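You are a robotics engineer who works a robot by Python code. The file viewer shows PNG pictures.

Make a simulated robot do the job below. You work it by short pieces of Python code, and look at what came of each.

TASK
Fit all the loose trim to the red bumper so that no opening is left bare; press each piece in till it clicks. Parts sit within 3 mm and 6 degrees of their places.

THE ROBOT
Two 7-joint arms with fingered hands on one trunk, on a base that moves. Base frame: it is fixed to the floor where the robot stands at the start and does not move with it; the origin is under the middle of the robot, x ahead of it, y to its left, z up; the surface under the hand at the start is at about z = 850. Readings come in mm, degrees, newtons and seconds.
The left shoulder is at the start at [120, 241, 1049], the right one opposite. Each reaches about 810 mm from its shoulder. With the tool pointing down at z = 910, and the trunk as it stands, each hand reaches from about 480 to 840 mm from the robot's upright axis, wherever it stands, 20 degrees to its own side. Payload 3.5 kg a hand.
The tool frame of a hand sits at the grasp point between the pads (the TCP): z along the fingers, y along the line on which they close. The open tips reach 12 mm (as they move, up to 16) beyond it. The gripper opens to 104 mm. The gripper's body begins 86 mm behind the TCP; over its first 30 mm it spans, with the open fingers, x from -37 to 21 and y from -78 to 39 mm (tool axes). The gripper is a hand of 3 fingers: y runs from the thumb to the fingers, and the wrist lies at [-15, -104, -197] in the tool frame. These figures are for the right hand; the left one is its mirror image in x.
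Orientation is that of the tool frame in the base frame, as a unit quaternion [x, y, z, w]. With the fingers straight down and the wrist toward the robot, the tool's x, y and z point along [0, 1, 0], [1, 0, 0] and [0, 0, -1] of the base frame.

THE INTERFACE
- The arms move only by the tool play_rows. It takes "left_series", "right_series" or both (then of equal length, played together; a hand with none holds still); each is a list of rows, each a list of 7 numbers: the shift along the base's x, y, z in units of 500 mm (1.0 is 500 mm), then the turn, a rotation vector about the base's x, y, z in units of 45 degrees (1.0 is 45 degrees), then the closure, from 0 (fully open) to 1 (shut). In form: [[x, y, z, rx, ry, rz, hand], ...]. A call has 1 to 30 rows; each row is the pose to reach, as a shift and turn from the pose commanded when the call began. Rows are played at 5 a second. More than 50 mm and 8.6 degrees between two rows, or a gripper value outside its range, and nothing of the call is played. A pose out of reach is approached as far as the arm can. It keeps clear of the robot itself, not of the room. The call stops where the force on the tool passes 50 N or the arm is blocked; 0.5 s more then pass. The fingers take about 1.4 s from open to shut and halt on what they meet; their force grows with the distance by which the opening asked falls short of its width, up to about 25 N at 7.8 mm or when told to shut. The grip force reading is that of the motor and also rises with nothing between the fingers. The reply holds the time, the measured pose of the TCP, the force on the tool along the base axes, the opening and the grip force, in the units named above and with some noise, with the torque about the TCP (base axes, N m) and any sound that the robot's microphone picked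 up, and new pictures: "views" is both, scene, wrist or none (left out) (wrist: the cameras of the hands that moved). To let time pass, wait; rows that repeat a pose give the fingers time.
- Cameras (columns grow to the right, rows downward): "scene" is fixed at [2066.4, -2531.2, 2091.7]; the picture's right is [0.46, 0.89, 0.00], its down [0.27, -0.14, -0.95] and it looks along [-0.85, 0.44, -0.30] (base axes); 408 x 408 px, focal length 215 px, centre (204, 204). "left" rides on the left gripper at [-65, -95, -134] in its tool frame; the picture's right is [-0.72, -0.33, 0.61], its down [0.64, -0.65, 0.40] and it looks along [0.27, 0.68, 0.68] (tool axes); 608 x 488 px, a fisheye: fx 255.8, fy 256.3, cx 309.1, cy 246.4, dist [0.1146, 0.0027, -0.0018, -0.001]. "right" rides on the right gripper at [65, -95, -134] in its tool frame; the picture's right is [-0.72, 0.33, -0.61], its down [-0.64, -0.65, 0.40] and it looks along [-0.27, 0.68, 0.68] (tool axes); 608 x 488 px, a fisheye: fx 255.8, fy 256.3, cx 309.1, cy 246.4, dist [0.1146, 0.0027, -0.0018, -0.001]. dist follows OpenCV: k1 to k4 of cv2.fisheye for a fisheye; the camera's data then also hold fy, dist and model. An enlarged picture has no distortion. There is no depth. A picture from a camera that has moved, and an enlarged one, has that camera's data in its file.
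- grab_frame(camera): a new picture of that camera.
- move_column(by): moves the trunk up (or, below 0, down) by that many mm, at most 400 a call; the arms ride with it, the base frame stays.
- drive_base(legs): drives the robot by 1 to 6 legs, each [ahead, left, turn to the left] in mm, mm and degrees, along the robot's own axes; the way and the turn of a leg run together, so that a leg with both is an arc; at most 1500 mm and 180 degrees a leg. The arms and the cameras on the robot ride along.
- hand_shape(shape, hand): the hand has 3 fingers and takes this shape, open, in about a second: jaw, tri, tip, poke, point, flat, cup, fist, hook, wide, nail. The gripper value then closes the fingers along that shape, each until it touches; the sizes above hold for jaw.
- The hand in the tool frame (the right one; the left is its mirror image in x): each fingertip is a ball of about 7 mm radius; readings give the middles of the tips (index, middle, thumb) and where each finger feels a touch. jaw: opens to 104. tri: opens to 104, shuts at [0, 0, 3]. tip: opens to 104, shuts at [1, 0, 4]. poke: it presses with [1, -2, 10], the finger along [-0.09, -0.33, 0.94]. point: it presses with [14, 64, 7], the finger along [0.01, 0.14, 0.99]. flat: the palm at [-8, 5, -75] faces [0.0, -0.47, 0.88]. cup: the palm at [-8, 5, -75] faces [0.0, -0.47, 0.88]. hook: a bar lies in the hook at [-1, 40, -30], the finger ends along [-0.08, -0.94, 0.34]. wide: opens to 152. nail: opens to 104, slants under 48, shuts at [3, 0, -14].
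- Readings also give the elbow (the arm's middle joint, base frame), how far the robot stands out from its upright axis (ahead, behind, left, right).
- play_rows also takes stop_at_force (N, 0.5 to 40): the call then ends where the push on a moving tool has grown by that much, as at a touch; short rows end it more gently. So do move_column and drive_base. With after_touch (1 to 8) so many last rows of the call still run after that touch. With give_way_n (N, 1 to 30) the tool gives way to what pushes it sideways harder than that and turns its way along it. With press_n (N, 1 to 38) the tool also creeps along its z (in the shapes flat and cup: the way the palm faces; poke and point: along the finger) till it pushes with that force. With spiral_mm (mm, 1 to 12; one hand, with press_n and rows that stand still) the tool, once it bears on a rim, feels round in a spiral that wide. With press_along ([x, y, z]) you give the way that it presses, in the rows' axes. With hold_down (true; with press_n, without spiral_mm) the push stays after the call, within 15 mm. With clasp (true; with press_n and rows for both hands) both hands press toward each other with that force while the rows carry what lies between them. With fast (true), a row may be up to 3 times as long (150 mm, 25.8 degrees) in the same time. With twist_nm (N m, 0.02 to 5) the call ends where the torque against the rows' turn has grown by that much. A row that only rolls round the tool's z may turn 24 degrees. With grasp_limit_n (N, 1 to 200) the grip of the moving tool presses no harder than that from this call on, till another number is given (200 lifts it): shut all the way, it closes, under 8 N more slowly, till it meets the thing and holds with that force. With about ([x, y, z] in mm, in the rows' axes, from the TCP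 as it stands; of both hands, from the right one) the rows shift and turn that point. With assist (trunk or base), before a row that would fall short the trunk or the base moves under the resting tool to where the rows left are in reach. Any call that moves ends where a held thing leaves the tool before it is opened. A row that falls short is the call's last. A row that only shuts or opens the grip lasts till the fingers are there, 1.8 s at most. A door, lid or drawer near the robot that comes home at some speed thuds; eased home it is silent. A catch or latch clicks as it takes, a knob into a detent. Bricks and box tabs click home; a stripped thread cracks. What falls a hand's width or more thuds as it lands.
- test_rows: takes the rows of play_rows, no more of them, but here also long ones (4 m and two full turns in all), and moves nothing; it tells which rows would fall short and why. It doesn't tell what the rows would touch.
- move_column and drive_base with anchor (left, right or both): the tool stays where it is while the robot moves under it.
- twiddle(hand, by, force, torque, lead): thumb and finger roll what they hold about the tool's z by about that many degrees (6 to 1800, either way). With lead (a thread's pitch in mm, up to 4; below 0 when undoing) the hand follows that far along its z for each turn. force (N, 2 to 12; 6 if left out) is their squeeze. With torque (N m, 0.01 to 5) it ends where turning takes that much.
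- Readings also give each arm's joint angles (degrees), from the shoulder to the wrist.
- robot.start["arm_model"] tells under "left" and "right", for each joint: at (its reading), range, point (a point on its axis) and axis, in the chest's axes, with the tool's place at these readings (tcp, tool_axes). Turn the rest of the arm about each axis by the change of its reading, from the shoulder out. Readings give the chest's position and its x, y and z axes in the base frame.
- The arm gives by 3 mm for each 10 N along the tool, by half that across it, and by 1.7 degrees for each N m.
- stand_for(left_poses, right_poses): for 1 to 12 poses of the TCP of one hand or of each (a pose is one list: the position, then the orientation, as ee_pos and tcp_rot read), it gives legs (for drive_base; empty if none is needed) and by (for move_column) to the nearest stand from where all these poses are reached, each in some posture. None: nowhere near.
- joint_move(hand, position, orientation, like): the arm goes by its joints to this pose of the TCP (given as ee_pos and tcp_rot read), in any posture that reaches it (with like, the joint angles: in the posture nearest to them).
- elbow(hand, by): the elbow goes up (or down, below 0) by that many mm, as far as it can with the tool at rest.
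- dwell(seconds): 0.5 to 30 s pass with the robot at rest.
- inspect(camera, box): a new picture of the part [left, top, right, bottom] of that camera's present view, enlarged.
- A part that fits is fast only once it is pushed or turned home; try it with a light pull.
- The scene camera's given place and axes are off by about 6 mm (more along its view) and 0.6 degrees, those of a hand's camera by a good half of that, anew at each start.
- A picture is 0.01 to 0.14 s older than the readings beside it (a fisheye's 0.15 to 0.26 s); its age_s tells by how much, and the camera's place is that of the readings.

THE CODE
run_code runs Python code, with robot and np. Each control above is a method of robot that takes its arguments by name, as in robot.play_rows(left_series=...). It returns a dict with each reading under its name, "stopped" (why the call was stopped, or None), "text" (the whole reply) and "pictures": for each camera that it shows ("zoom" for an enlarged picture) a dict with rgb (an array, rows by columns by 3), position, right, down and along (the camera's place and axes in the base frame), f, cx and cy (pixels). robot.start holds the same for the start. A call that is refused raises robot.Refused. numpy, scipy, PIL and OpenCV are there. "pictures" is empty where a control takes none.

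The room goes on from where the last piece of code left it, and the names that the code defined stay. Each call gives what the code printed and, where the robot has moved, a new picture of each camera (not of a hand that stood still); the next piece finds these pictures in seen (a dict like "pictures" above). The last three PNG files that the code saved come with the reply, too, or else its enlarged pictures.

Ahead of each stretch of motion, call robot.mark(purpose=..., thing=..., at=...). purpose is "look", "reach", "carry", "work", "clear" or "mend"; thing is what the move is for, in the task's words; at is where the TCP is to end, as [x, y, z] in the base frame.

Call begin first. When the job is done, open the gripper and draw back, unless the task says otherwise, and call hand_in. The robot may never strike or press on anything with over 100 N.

Request:
begin()

```text
The code runs in /workdir/runs/start0.
clock: 0.0
left_ee_pos: [351.1, 409.2, 1161.5]
left_tcp_rot: [0.707, 0.707, 0.001, 0.0]
left_contact_force: [-0.2, 0.8, 0.2]
left_moment: [0.03, 0.02, 0.02]
left_grip_width: 103.7
left_gripper_force: 0.1
left_shape: jaw
left_fingertips: [[-5.9, 57.8, 2.9], [10.3, 58.9, 4.3], [-0.2, -59.1, 2.3]]
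left_joint angles: [40.4, 104.5, 36.1, 109.7, 111.7, -105.8, 28.9]
left_elbow: [101.8, 526.7, 1140.6]
right_ee_pos: [508.9, 32.0, 1206.7]
right_tcp_rot: [0.707, 0.707, 0.0, 0.0]
right_contact_force: [-0.2, 0.2, -0.2]
right_moment: [-0.01, -0.01, -0.02]
right_grip_width: 103.6
right_gripper_force: 0.0
right_shape: jaw
right_fingertips: [[6.3, 58.1, 3.3], [-11.3, 58.8, 3.8], [-0.1, -58.3, 2.2]]
right_joint angles: [140.7, -3.3, -60.5, 63.8, 73.5, -115.2, 62.8]
right_elbow: [358.0, -198.9, 1231.8]
trunk travel left (down, up): [-149.0, 605.0]
robot x, y, heading: [0.2, -0.0, 0.1]
stands out: [585.0, 240.0, 598.0, 301.0]
chest position: [100.2, 0.6, 1055.8]
chest axes: [[0.9602, 0.0, -0.2794], [0.0, 1.0, 0.0], [0.2794, 0.0, 0.9602]]
at 0 s; pictures: scene, right, left
```

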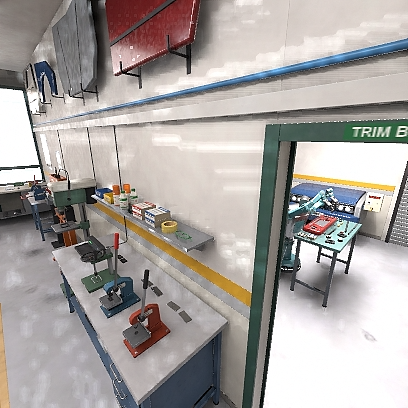

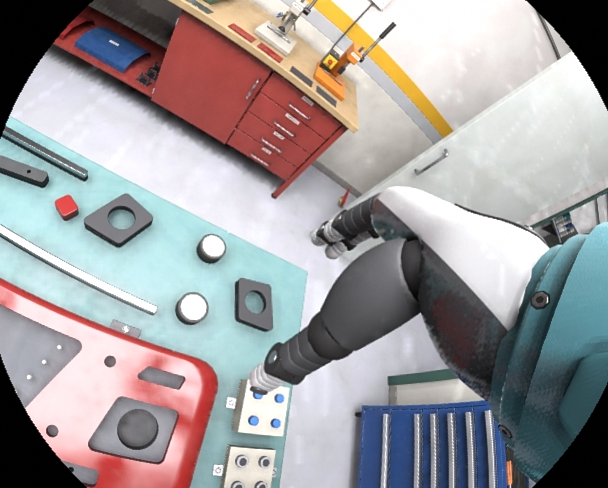

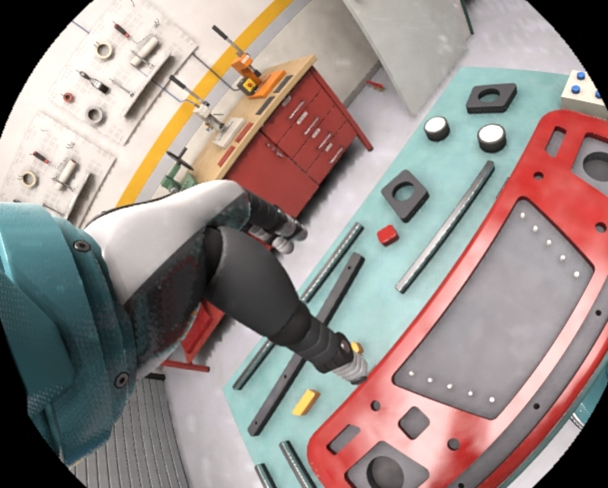

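```python
import json
from PIL import Image
print(robot.start.keys())
for k,v in robot.start['pictures'].items():
    print(k,{a:(b if a!='rgb' else b.shape) for a,b in v.items()})
print(robot.start['arm_model'])
r=robot.inspect(camera='scene',box=[280,190,370,280])
Image.fromarray(r['pictures']['zoom']['rgb']).save('a.png')
print(r['pictures']['zoom']['rgb'].shape, r['text'])
```

```text
dict_keys(['stopped', 'text', 'clock', 'left_ee_pos', 'left_tcp_rot', 'left_contact_force', 'left_moment', 'left_grip_width', 'left_gripper_force', 'left_shape', 'left_fingertips', 'left_joint angles', 'left_elbow', 'right_ee_pos', 'right_tcp_rot', 'right_contact_force', 'right_moment', 'right_grip_width', 'right_gripper_force', 'right_shape', 'right_fingertips', 'right_joint angles', 'right_elbow', 'trunk travel left (down, up)', 'robot x, y, heading', 'stands out', 'chest position', 'chest axes', 'pictures', 'arm_model'])
scene {'position': array([ 2066.4, -2531.2,  2091.7]), 'right': array([0.4568, 0.8896, 0.    ]), 'down': array([ 0.2675, -0.1374, -0.9537]), 'along': array([-0.8484,  0.4356, -0.3007]), 'f': 214.7, 'cx': 204.0, 'cy': 204.0, 'age_s': 0.105, 'rgb': (408, 408, 3)}
right {'position': array([ 414.3,   97.9, 1340.5]), 'right': array([ 0.3239, -0.7201,  0.6135]), 'down': array([-0.654 , -0.639 , -0.4048]), 'along': array([ 0.6836, -0.2702, -0.6779]), 'f': 255.8, 'cx': 309.1, 'cy': 246.4, 'fy': 256.3, 'dist': array([ 0.1146,  0.0027, -0.0018, -0.001 ]), 'model': 'fisheye', 'age_s': 0.237, 'rgb': (488, 608, 3)}
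left {'position': array([ 257.9,  344.1, 1294.3]), 'right': array([-0.3262, -0.7185, -0.6143]), 'down': array([-0.6527,  0.6412, -0.4034]), 'along': array([ 0.6838,  0.2693, -0.6781]), 'f': 255.8, 'cx': 309.1, 'cy': 246.4, 'fy': 256.3, 'dist': array([ 0.1146,  0.0027, -0.0018, -0.001 ]), 'model': 'fisheye', 'age_s': 0.251, 'rgb': (488, 608, 3)}
{'left': {'at': [40.38, 104.46, 36.1, 109.68, 111.71, -105.82, 28.88], 'range': [[-66.0, 170.0], [-23.0, 147.0], [-147.0, 147.0], [2.0, 144.0], [-164.0, 164.0], [-115.0, 115.0], [-172.0, 172.0]], 'point': [[20.0, 173.5, 0.0], [20.0, 240.5, 0.0], [5.4, 328.1, 17.2], [-21.7, 528.3, 84.9], [1.8, 511.7, 174.0], [55.9, 423.8, 332.6], [100.0, 423.8, 299.7]], 'axis': [[0.0, -1.0, 0.0], [0.7617, 0.0, 0.6479], [0.1617, -0.9683, -0.1901], [0.9557, 0.2017, -0.2143], [-0.286, 0.4646, -0.838], [-0.289, -0.8757, -0.3869], [-0.801, -0.0001, 0.5986]], 'slides': [False, False, False, False, False, False, False], 'tcp': [211.3, 408.7, 172.4], 'tool_axes': [[-0.0001, 1.0, 0.0], [0.9602, 0.0, 0.2795], [0.2795, 0.0, -0.9602]]}, 'right': {'at': [140.71, -3.28, -60.46, 63.84, 73.48, -115.16, 62.76], 'range': [[-66.0, 170.0], [-23.0, 147.0], [-147.0, 147.0], [2.0, 144.0], [-164.0, 164.0], [-115.0, 115.0], [-172.0, 172.0]], 'point': [[20.0, -173.5, 0.0], [20.0, -240.5, 0.0], [77.2, -235.3, 69.9], [198.8, -198.3, 240.9], [212.1, -136.1, 309.6], [194.7, 16.2, 420.6], [238.7, 16.2, 387.7]], 'axis': [[0.0, -1.0, 0.0], [0.774, 0.0, -0.6332], [0.6322, 0.0573, 0.7727], [-0.6555, -0.4923, 0.5727], [-0.0921, 0.8048, 0.5863], [0.5323, -0.4578, 0.7121], [0.8009, -0.0004, -0.5989]], 'slides': [False, False, False, False, False, False, False], 'tcp': [350.0, 31.3, 260.4], 'tool_axes': [[0.0004, 1.0, -0.0001], [0.9602, -0.0003, 0.2792], [0.2792, -0.0002, -0.9602]]}}
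(408, 408, 3) 4.53 times; it has an f, cx and cy of its own
at 0 s; pictures: a.png
```

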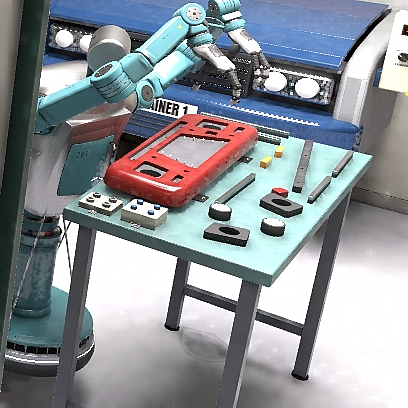

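```python
import cv2
from scipy.spatial.transform import Rotation as R
def save(a,name,scale=1):
    im=Image.fromarray(a)
    if scale!=1: im=im.resize((int(im.width*scale),int(im.height*scale)),Image.LANCZOS)
    im.save(name)
def proj(p,P):
    P=np.asarray(P,float); d=P-np.array(p['position'])
    x=d@np.array(p['right']); y=d@np.array(p['down']); z=d@np.array(p['along'])
    if p.get('model')=='fisheye':
        r=np.hypot(x,y); th=np.arctan2(r,z); k=p['dist']
        td=th*(1+k[0]*th**2+k[1]*th**4+k[2]*th**6+k[3]*th**8)
        s=td/np.maximum(r,1e-9)
        return np.stack([p['cx']+p['f']*x*s,p['cy']+p['fy']*y*s],-1)
    zz=np.where(z>1e-6,z,np.nan)
    return np.stack([p['cx']+p['f']*x/zz,p['cy']+p.get('fy',p['f'])*y/zz],-1)
def ray(p,u,v):
    if p.get('model')=='fisheye':
        a=(u-p['cx'])/p['f']; b=(v-p['cy'])/p['fy']; td=np.hypot(a,b); th=td; k=p['dist']
        for _ in range(20):
            f=th*(1+k[0]*th**2+k[1]*th**4+k[2]*th**6+k[3]*th**8)-td
            df=1+3*k[0]*th**2+5*k[1]*th**4+7*k[2]*th**6+9*k[3]*th**8
            th-=f/df
        d=np.array([a/td*np.sin(th),b/td*np.sin(th),np.cos(th)])
    else:
        d=np.array([(u-p['cx'])/p['f'],(v-p['cy'])/p.get('fy',p['f']),1.])
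    d=d[0]*np.array(p['right'])+d[1]*np.array(p['down'])+d[2]*np.array(p['along'])
    return d/np.linalg.norm(d)
def onz(p,u,v,z):
    d=ray(p,u,v); o=np.array(p['position']); return o+d*(z-o[2])/d[2]
def tri(obs):
    A=np.zeros((3,3));b=np.zeros(3);L=[]
    for p,u,v in obs:
        d=ray(p,u,v);M=np.eye(3)-np.outer(d,d);A+=M;b+=M@np.array(p['position']);L.append((M,np.array(p['position'])))
    X=np.linalg.solve(A,b)
    return X,[round(float(np.linalg.norm(M@(X-o))),1) for M,o in L]
def ortho(p,z,xr,yr,res=1.0):
    # image up = +x, image left = +y
    xs=np.arange(xr[1],xr[0],-res); ys=np.arange(yr[1],yr[0],-res)
    X,Y=np.meshgrid(xs,ys,indexing='ij')
    uv=proj(p,np.stack([X,Y,np.full_like(X,z)],-1)).astype(np.float32)
    uv=np.nan_to_num(uv,nan=-10)
    return cv2.remap(p['rgb'],uv[...,0],uv[...,1],cv2.INTER_CUBIC)
def grid(im,xr,yr,res,step=50):
    im=im.copy(); ov=im.copy()
    for x in range(int(np.ceil(xr[0]/step)*step),int(xr[1])+1,step):
        r=int(round((xr[1]-x)/res)); cv2.line(ov,(0,r),(im.shape[1],r),(255,255,0),1)
    for y in range(int(np.ceil(yr[0]/step)*step),int(yr[1])+1,step):
        c=int(round((yr[1]-y)/res)); cv2.line(ov,(c,0),(c,im.shape[0]),(255,255,0),1)
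    im=cv2.addWeighted(im,.75,ov,.25,0)
    for x in range(int(np.ceil(xr[0]/step)*step),int(xr[1])+1,step):
        r=int(round((xr[1]-x)/res)); cv2.putText(im,str(x),(2,r-2),0,0.4,(0,0,255),1)
    for y in range(int(np.ceil(yr[0]/step)*step),int(yr[1])+1,step):
        c=int(round((yr[1]-y)/res)); cv2.putText(im,str(y),(c+2,12),0,0.4,(0,0,255),1)
    return im
S0=robot.start['pictures']
xr=(250,1050);yr=(-450,750)
save(grid(ortho(S0['left'],850,xr,yr),xr,yr,1),'a.png')
save(grid(ortho(S0['right'],850,xr,yr),xr,yr,1),'b.png')
r=robot.inspect(camera='scene',box=[295,208,363,256]); zs=r['pictures']['zoom']
save(zs['rgb'],'c.png',2.5)
```

```text
at 0 s; pictures: a.png, b.png, c.png
```

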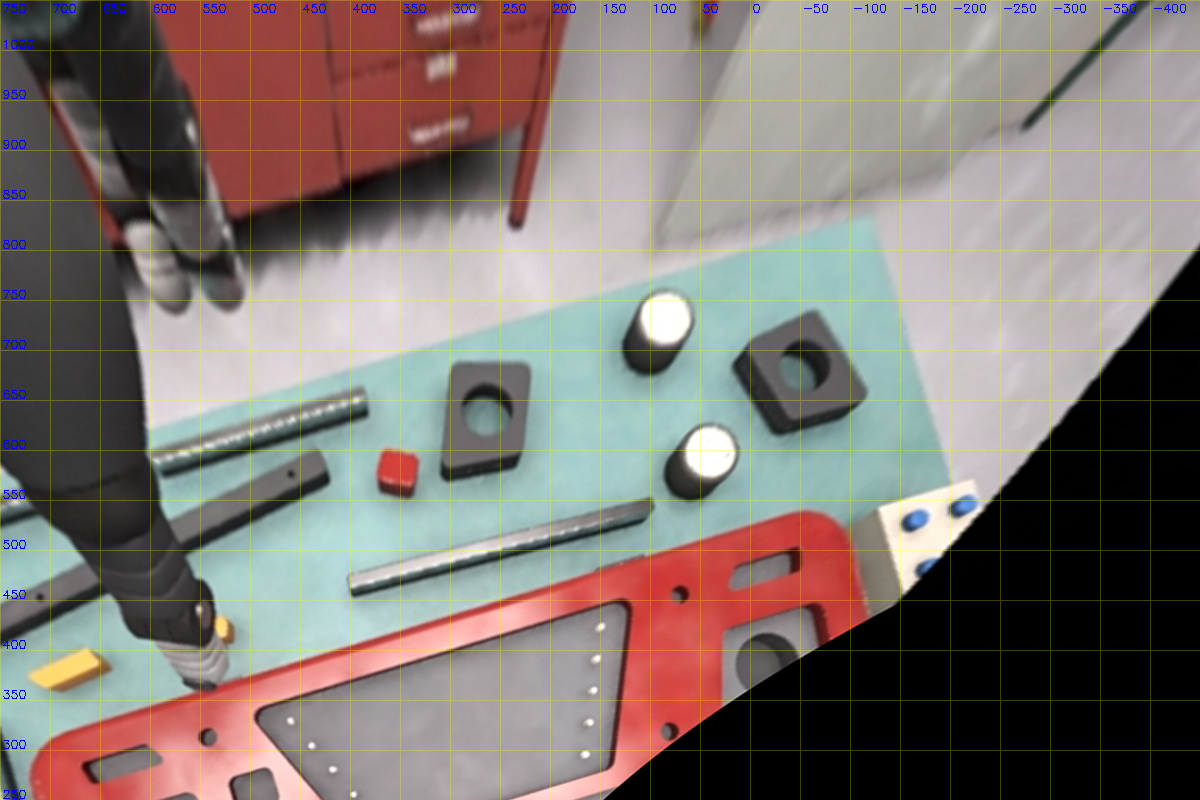

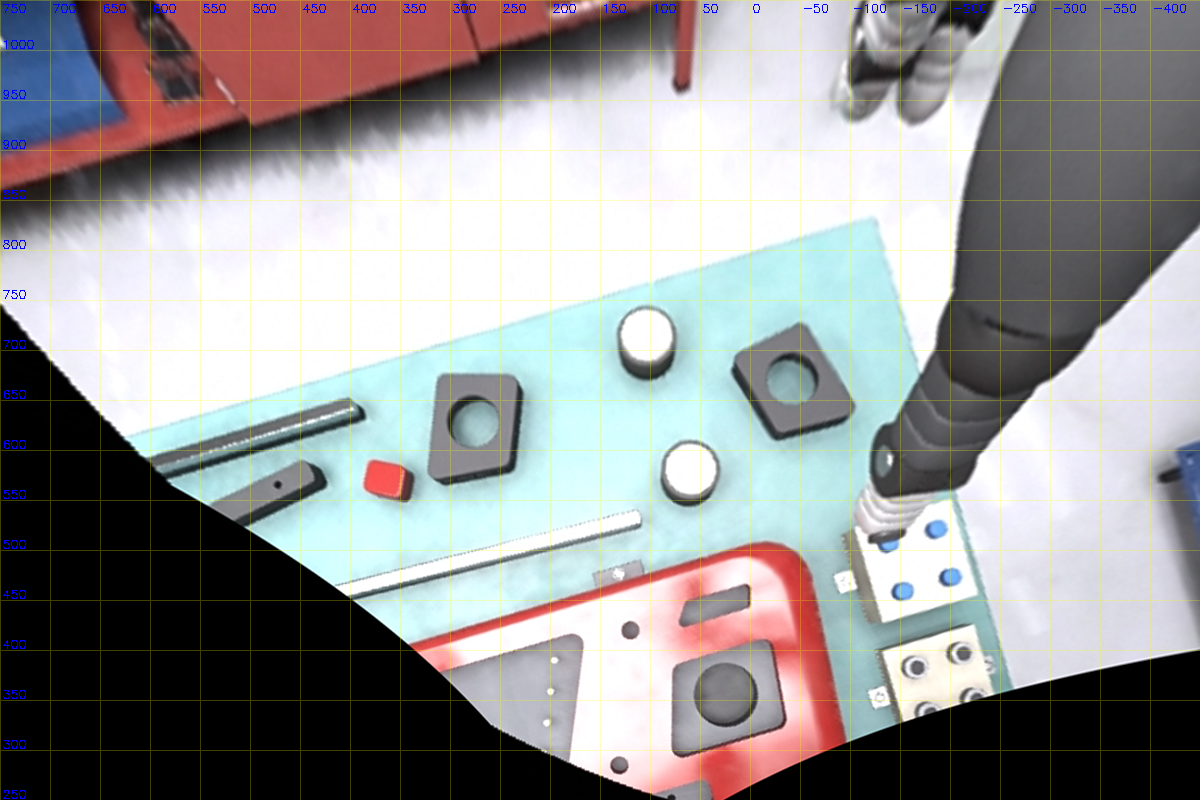

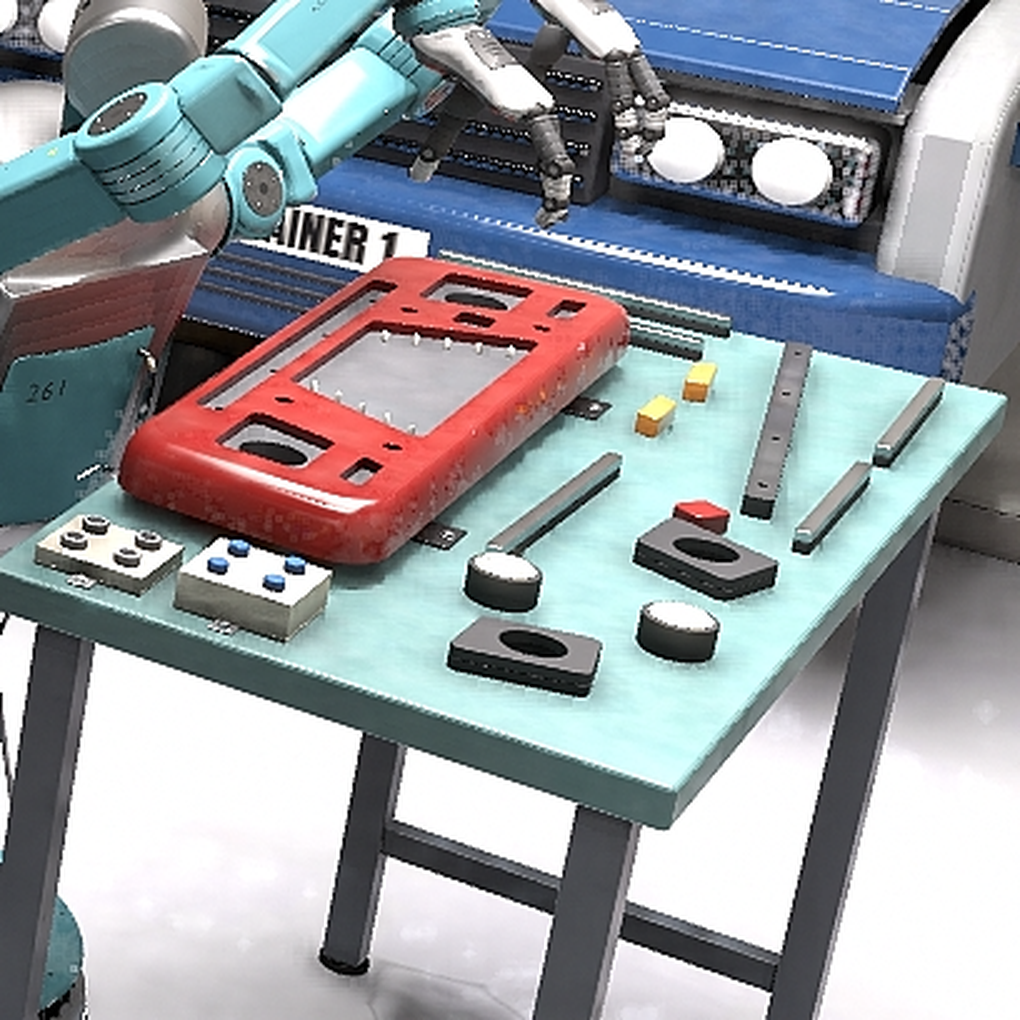

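```python
import time
Z={}
def zoom(cam,box,name=None,scale=1.5):
    r=robot.inspect(camera=cam,box=[int(b) for b in box]); p=r['pictures']['zoom']
    if name: save(p['rgb'],name,scale)
    return p
Z['l1']=zoom('left',[300,330,500,488],'a.png',2)
Z['l2']=zoom('left',[420,200,608,488],'b.png',2)
Z['r1']=zoom('right',[190,360,320,488],'c.png',2)
for k in Z: print(k,{a:(b if a!='rgb' else b.shape) for a,b in Z[k].items()})
```

```text
l1 {'position': array([ 257.9,  344.1, 1294.3]), 'right': array([-0.3262, -0.7185, -0.6143]), 'down': array([-0.6527,  0.6412, -0.4034]), 'along': array([ 0.6838,  0.2693, -0.6781]), 'f': 521.8, 'cx': 23.1, 'cy': -152.6, 'age_s': 0.251, 'rgb': (608, 608, 3)}
l2 {'position': array([ 257.9,  344.1, 1294.3]), 'right': array([-0.3262, -0.7185, -0.6143]), 'down': array([-0.6527,  0.6412, -0.4034]), 'along': array([ 0.6838,  0.2693, -0.6781]), 'f': 252.1, 'cx': 67.2, 'cy': 67.2, 'age_s': 0.251, 'rgb': (608, 608, 3)}
r1 {'position': array([ 414.3,   97.9, 1340.5]), 'right': array([ 0.3239, -0.7201,  0.6135]), 'down': array([-0.654 , -0.639 , -0.4048]), 'along': array([ 0.6836, -0.2702, -0.6779]), 'f': 763.3, 'cx': 521.0, 'cy': -354.1, 'age_s': 0.237, 'rgb': (608, 608, 3)}
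at 0 s; pictures: a.png, b.png, c.png
```

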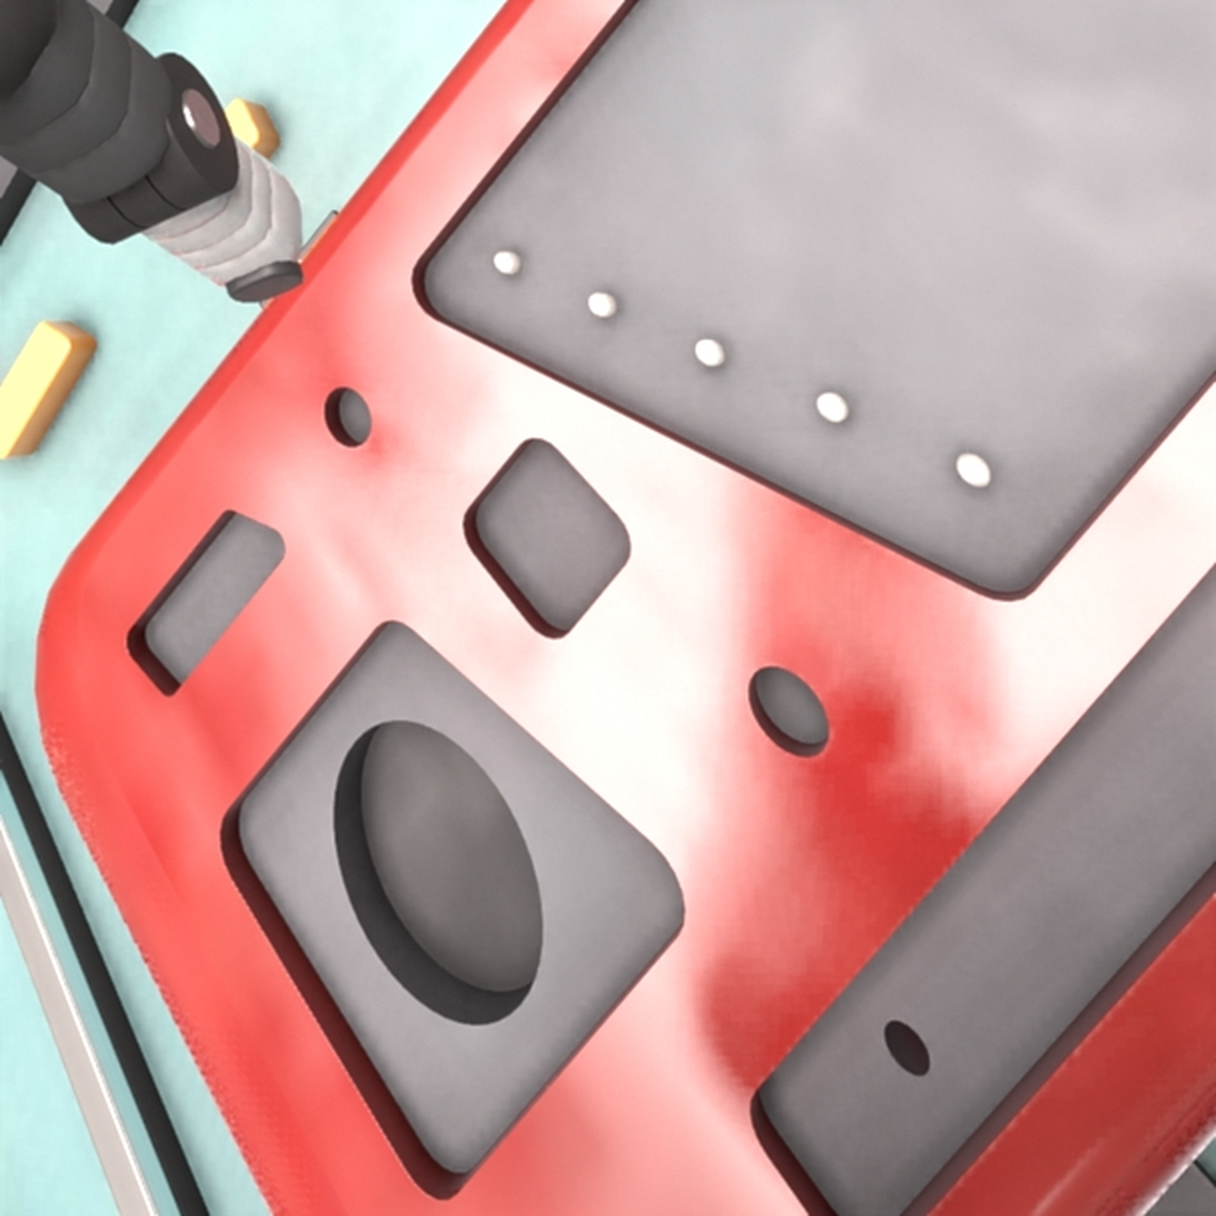

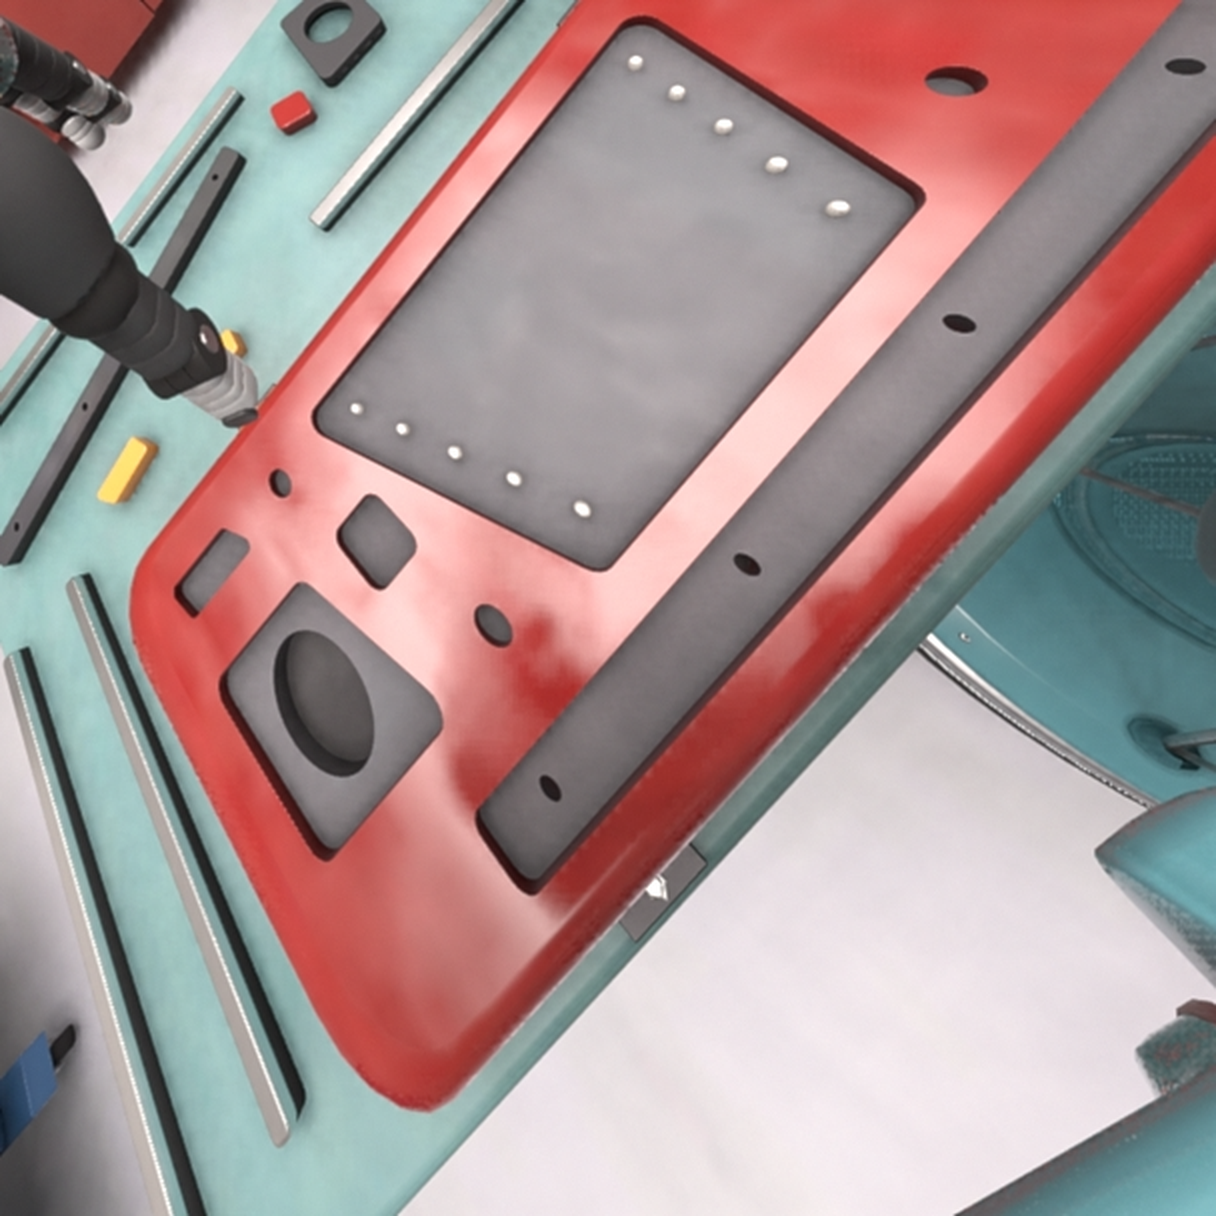

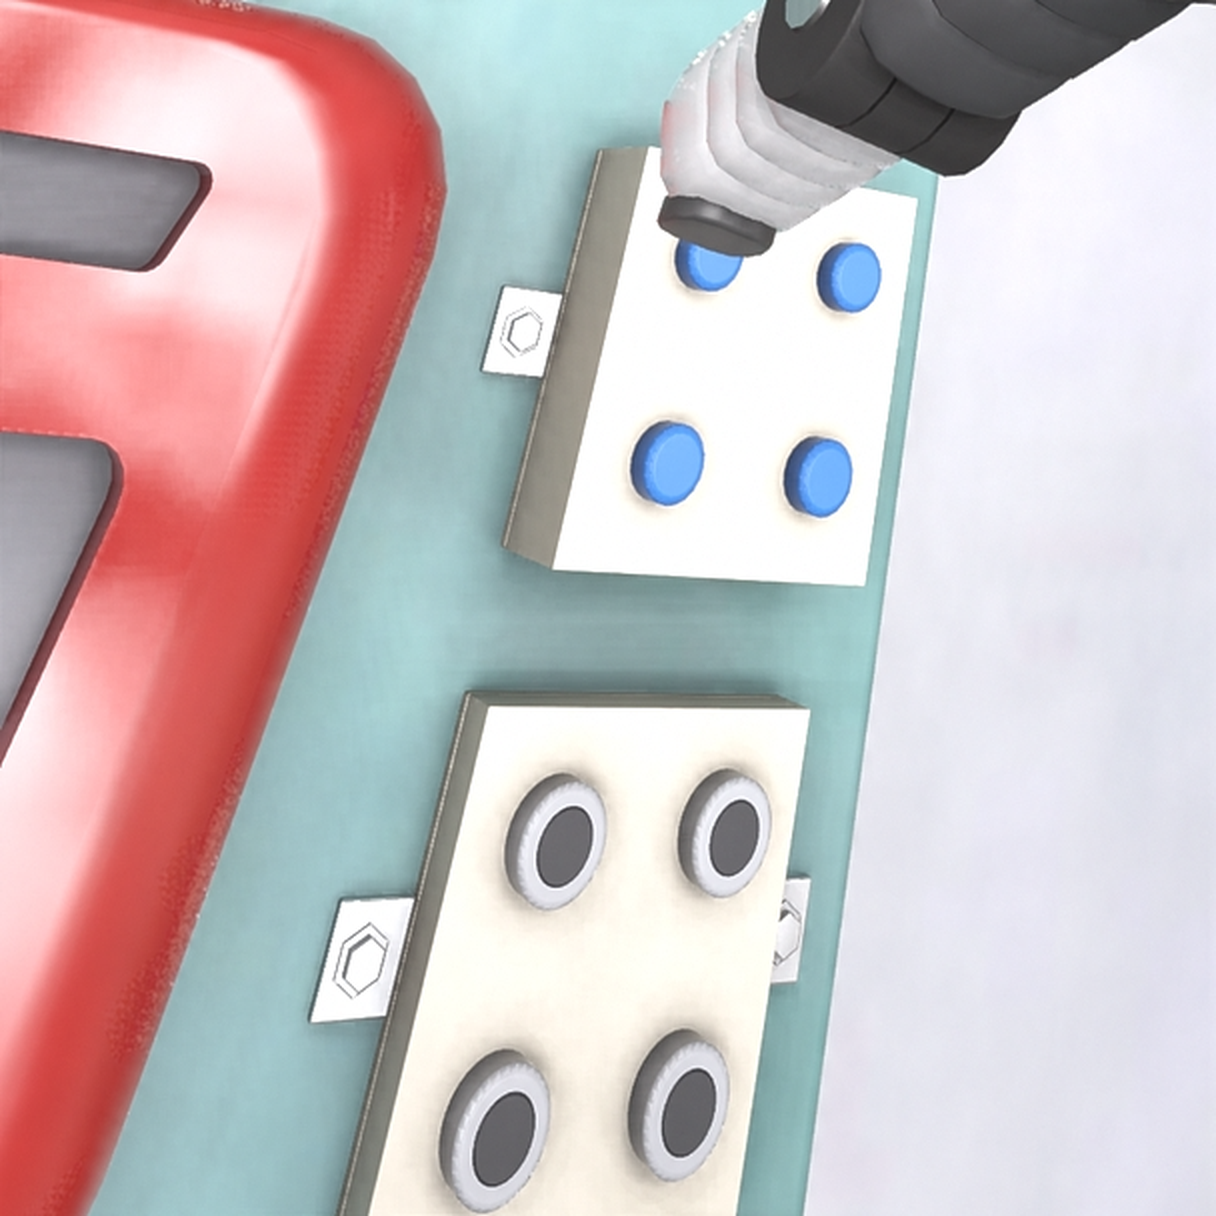

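```python
def tiles(cam,step=110,size=130,region=(0,0,608,488)):
    out=[]
    us=list(range(region[0],max(region[2]-size,region[0])+1,step)); vs=list(range(region[1],max(region[3]-size,region[1])+1,step))
    if us[-1]+size<region[2]: us.append(region[2]-size)
    if vs[-1]+size<region[3]: vs.append(region[3]-size)
    for u in us:
        for v in vs:
            try:
                out.append(robot.inspect(camera=cam,box=[u,v,u+size,v+size])['pictures']['zoom'])
            except robot.Refused as e:
                print('ref',u,v,e)
    return out
def mosaic_pts(ps,P):
    out=np.zeros(P.shape[:2]+(3,),np.uint8); best=np.zeros(P.shape[:2])
    for p in ps:
        uv=np.nan_to_num(proj(p,P),nan=-1e4).astype(np.float32); h,w=p['rgb'].shape[:2]
        m=np.minimum(np.minimum(uv[...,0],w-1-uv[...,0]),np.minimum(uv[...,1],h-1-uv[...,1]))
        sc=np.where(m>1,p['f']*(1+np.minimum(m,60)/200),0)
        sel=sc>best
        if sel.any():
            im=cv2.remap(p['rgb'],uv[...,0],uv[...,1],cv2.INTER_LINEAR); out[sel]=im[sel]; best[sel]=sc[sel]
    return out
def mosaic(ps,z,xr,yr,res=1.0):
    xs=np.arange(xr[1],xr[0],-res); ys=np.arange(yr[1],yr[0],-res)
    X,Y=np.meshgrid(xs,ys,indexing='ij')
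    return mosaic_pts(ps,np.stack([X,Y,np.full_like(X,z)],-1))
t=time.time()
TL0=tiles('left',region=(200,30,608,488)); TR0=tiles('right',region=(0,90,340,488))
print(time.time()-t,len(TL0),len(TR0),[round(p['f']) for p in TL0])
xr=(-50,850);yr=(-300,950)
save(grid(mosaic(TL0,850,xr,yr),xr,yr,1),'a.png')
save(grid(mosaic(TR0,850,xr,yr),xr,yr,1),'b.png')
```

```text
46.321646213531494 16 12 [854, 1110, 1074, 768, 824, 1080, 1053, 738, 587, 772, 734, 364, 345, 561, 286, 371]
at 0 s; pictures: a.png, b.png
```

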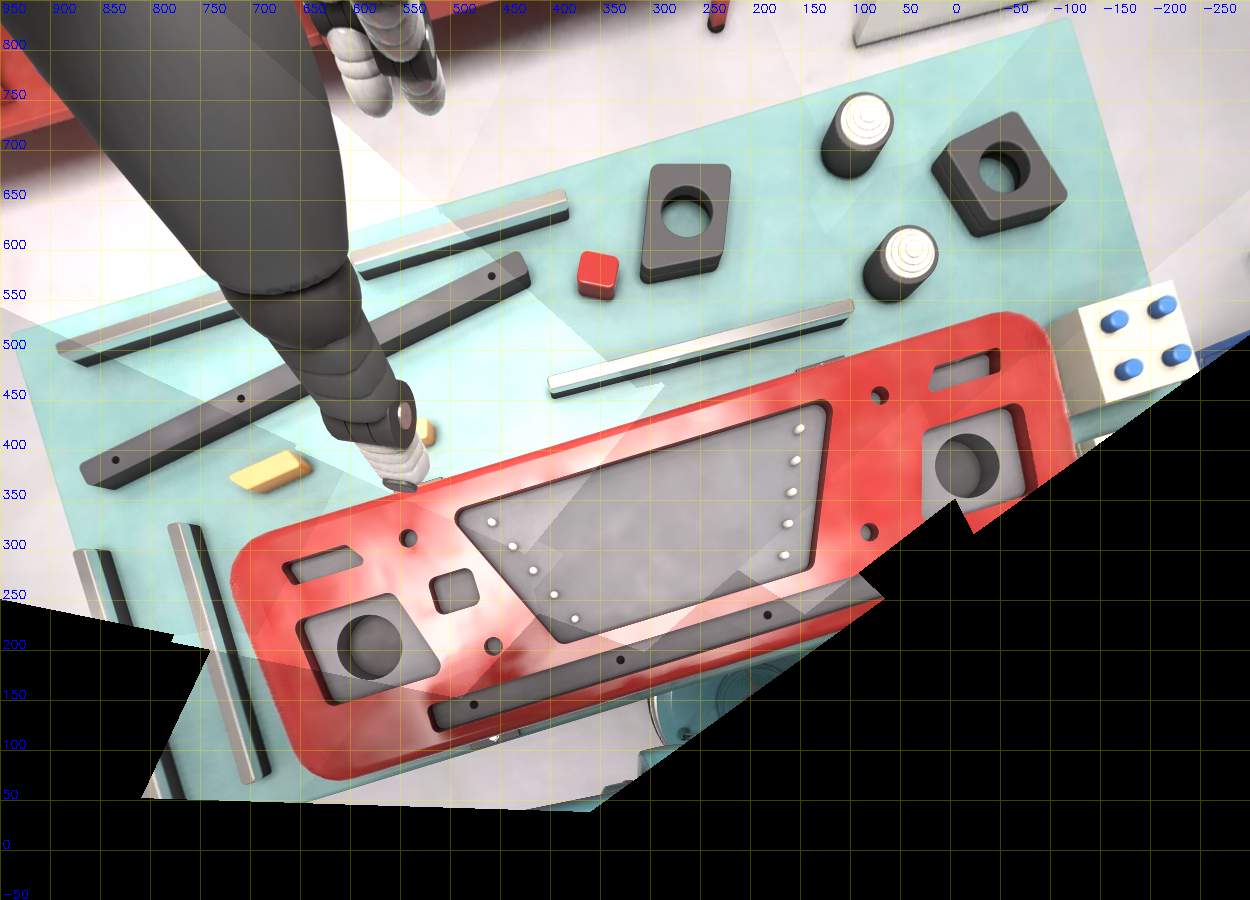

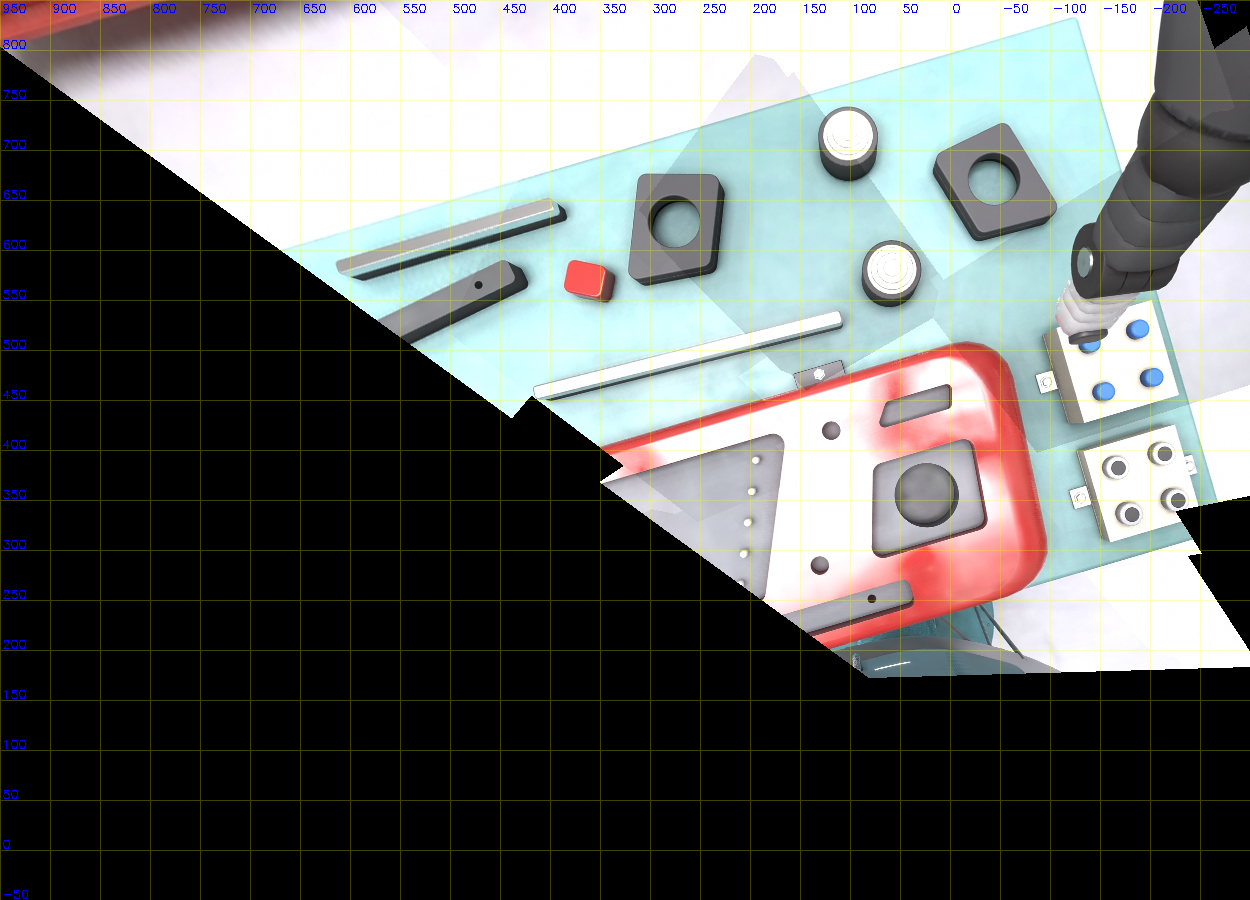

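```python
PHI=np.radians(16.6)
def T2B(u,v,z=None):
    u=np.asarray(u,float);v=np.asarray(v,float)
    x=u*np.cos(PHI)-v*np.sin(PHI); y=u*np.sin(PHI)+v*np.cos(PHI)
    return np.stack([x,y,np.broadcast_to(z,x.shape)],-1).astype(float)
def B2T(P):
    P=np.asarray(P,float)
    return np.stack([P[...,0]*np.cos(PHI)+P[...,1]*np.sin(PHI),-P[...,0]*np.sin(PHI)+P[...,1]*np.cos(PHI),P[...,2]],-1)
def tmos(ps,z,ur,vr,res=1.0,step=50,g=True):
    us=np.arange(ur[1],ur[0],-res); vs=np.arange(vr[1],vr[0],-res)
    U,V=np.meshgrid(us,vs,indexing='ij')
    im=mosaic_pts(ps,T2B(U,V,z))
    return grid(im,ur,vr,res,step) if g else im
TL0+= [Z['l1'],Z['l2']]; TR0+=[Z['r1']]
save(tmos(TL0,922,(200,520),(-200,620),0.55),'a.png')
save(tmos(TR0,922,(200,520),(-350,250),0.5),'b.png')
save(tmos(TL0+[S0['left']],865,(200,800),(-350,800),0.8),'c.png')
```

```text
at 0 s; pictures: a.png, b.png, c.png
```

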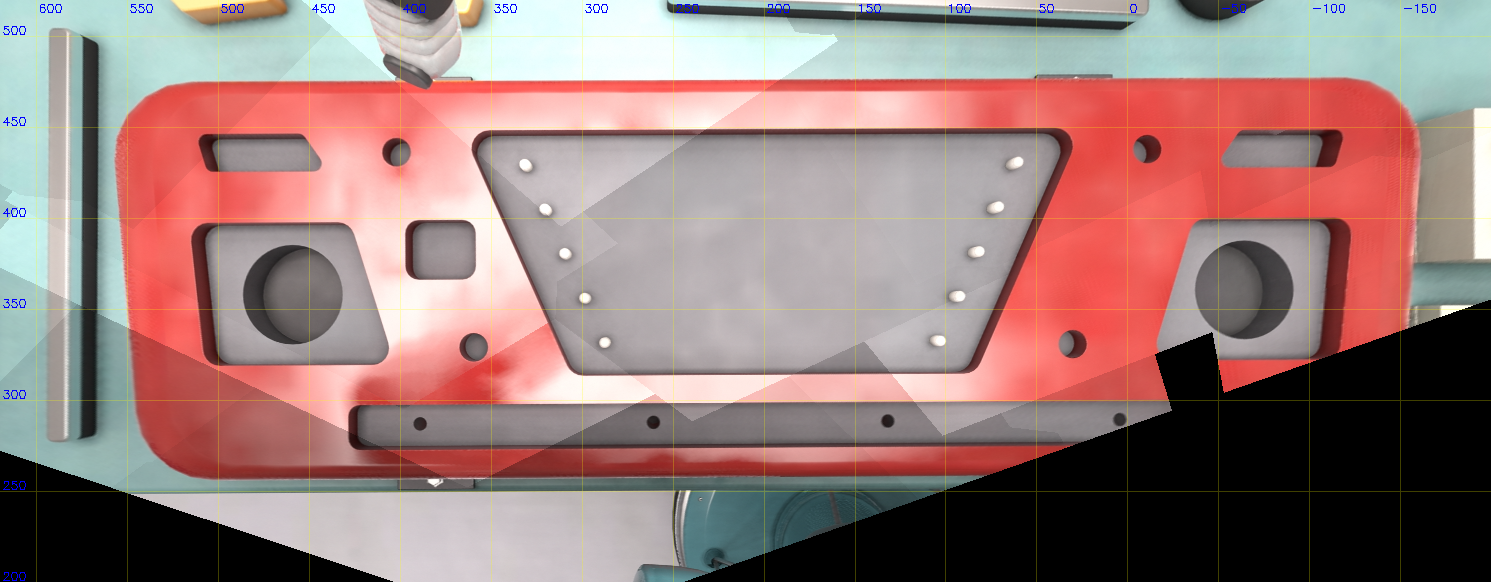

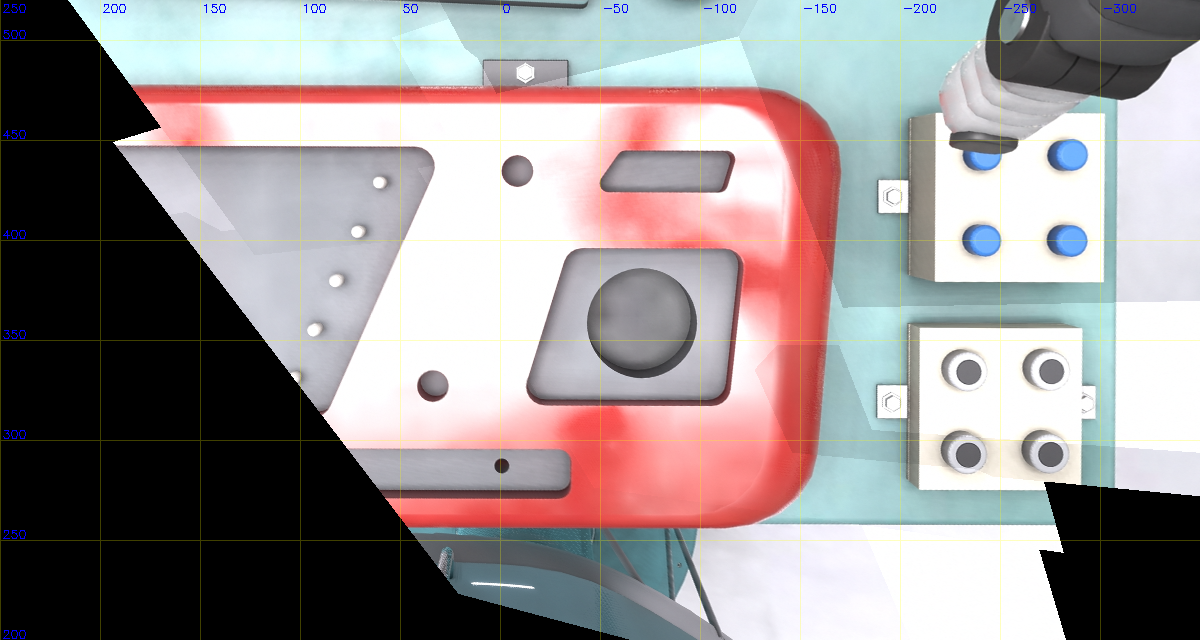

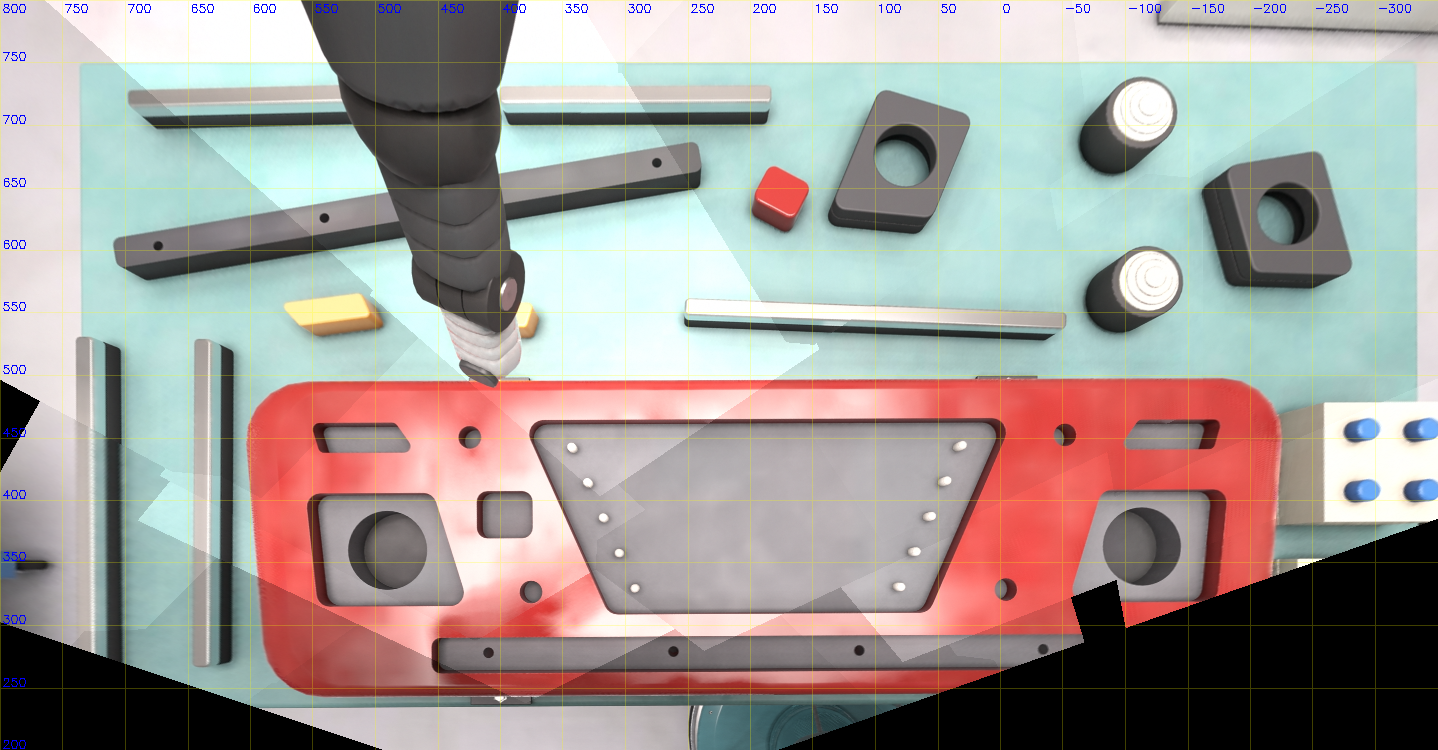

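```python
R0=R.from_matrix(np.array([[0,1,0],[1,0,0],[0,0,-1]],float).T)
def ori(yaw,pitch=0,roll=0):
    # yaw in table frame (deg); pitch about tool x
    return R.from_euler('z',np.degrees(PHI)+yaw,degrees=True)*R0*R.from_euler('xy',[pitch,roll],degrees=True)
def pose(u,v,z,yaw=0,pitch=0): return [float(a) for a in T2B(u,v,z)]+[float(a) for a in ori(yaw,pitch).as_quat()]
LP=[pose(285,195,935),pose(430,195,935),pose(700,570,865),pose(700,290,865),pose(390,610,865,-90),pose(390,700,865,-90),pose(630,470,865,-8),pose(635,180,865,-25),pose(436,480,935),pose(358,460,935)]
RP=[pose(285,0,935),pose(285,390,945,30),pose(436,402,935,30),pose(293,-260,890),pose(440,-260,900),pose(700,-90,875),pose(560,-90,875),pose(620,-220,865),pose(358,-70,935),pose(540,100,865)]
for a,b in [(LP,RP),(LP,None),(None,RP),(LP[:2],RP[:1])]:
    kw={}
    if a: kw['left_poses']=a
    if b: kw['right_poses']=b
    r=robot.stand_for(**kw); print(r['text'] if isinstance(r,dict) else r)
```

```text
legs: None
by: None
legs: [[-225.0, 225.0, 0.0], [0.0, 0.0, -15.0]]
by: -100.0
legs: [[0.0, 150.0, 0.0], [0.0, 0.0, 30.0]]
by: 300.0
legs: []
by: 400.0
at 0 s; pictures: scene
```

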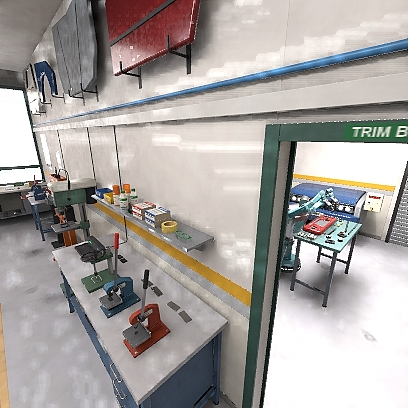

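```python
AM=robot.start['arm_model']
def rot(a,t):
    a=a/np.linalg.norm(a);K=np.array([[0,-a[2],a[1]],[a[2],0,-a[0]],[-a[1],a[0],0]])
    return np.eye(3)+np.sin(t)*K+(1-np.cos(t))*K@K
class Arm:
    def __init__(s,side):
        m=AM[side]; s.q0=np.radians(m['at']); s.lim=np.radians(m['range']); s.p=np.array(m['point'],float); s.a=np.array(m['axis'],float)
        s.a/=np.linalg.norm(s.a,axis=1)[:,None]
        s.t=np.array(m['tcp'],float); s.R=R.from_matrix(np.array(m['tool_axes']).T).as_matrix()
    def fk(s,q,full=False):
        Rm=np.eye(3);t=np.zeros(3);P=[];A=[]
        for i in range(7):
            P.append(Rm@s.p[i]+t);A.append(Rm@s.a[i])
            r=rot(s.a[i],q[i]-s.q0[i]); t=t+Rm@(s.p[i]-r@s.p[i]); Rm=Rm@r
        if full: return Rm@s.t+t,Rm@s.R,np.array(P),np.array(A)
        return Rm@s.t+t,Rm@s.R
ARM={k:Arm(k) for k in ('left','right')}
np.set_printoptions(precision=2,suppress=True,linewidth=160)
for k in ARM:
    t,Rm,P,A=ARM[k].fk(np.zeros(7),True); print(k,t);print(Rm);print(np.c_[P,A])
C0=np.array(robot.start['chest position']);CA=np.array(robot.start['chest axes']).T
for k in ARM:
    t,Rm,P,A=ARM[k].fk(ARM[k].q0,True); print(C0+CA@t,robot.start[k+'_ee_pos'],C0+CA@P[3],robot.start[k+'_elbow'])
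```

```text
left [ -15.14  225.32 -800.29]
[[ 0.   0.8 -0.6]
 [ 1.  -0.  -0. ]
 [-0.  -0.6 -0.8]]
[[  20.    173.5     0.      0.     -1.      0.  ]
 [  20.    240.5     0.      1.      0.      0.  ]
 [  20.03  240.47  -90.46   -0.      0.      1.  ]
 [  48.81  240.48 -301.57   -0.     -1.      0.  ]
 [  20.06  240.45 -390.68   -0.      0.      1.  ]
 [  20.13  240.45 -579.91   -0.     -1.      0.  ]
 [  20.18  240.46 -634.93   -0.      0.      1.  ]]
right [ -15.33 -225.34 -800.27]
[[ 0.   0.8 -0.6]
 [ 1.  -0.   0. ]
 [ 0.  -0.6 -0.8]]
[[  20.   -173.5     0.      0.     -1.      0.  ]
 [  20.   -240.5     0.     -1.      0.     -0.  ]
 [  19.99 -240.48  -90.47    0.      0.     -1.  ]
 [  48.68 -240.49 -301.59   -0.     -1.      0.  ]
 [  19.98 -240.49 -390.71   -0.      0.     -1.  ]
 [  19.96 -240.53 -579.97   -0.     -1.     -0.  ]
 [  19.98 -240.52 -634.91   -0.      0.     -1.  ]]
[ 351.26  409.3  1162.3 ] [351.1, 409.2, 1161.5] [ 103.08  528.9  1143.38] [101.8, 526.7, 1140.6]
[ 509.03   31.9  1208.05] [508.9, 32.0, 1206.7] [ 358.4  -197.7  1231.57] [358.0, -198.9, 1231.8]
at 0 s; pictures: none, as the robot has not moved
```

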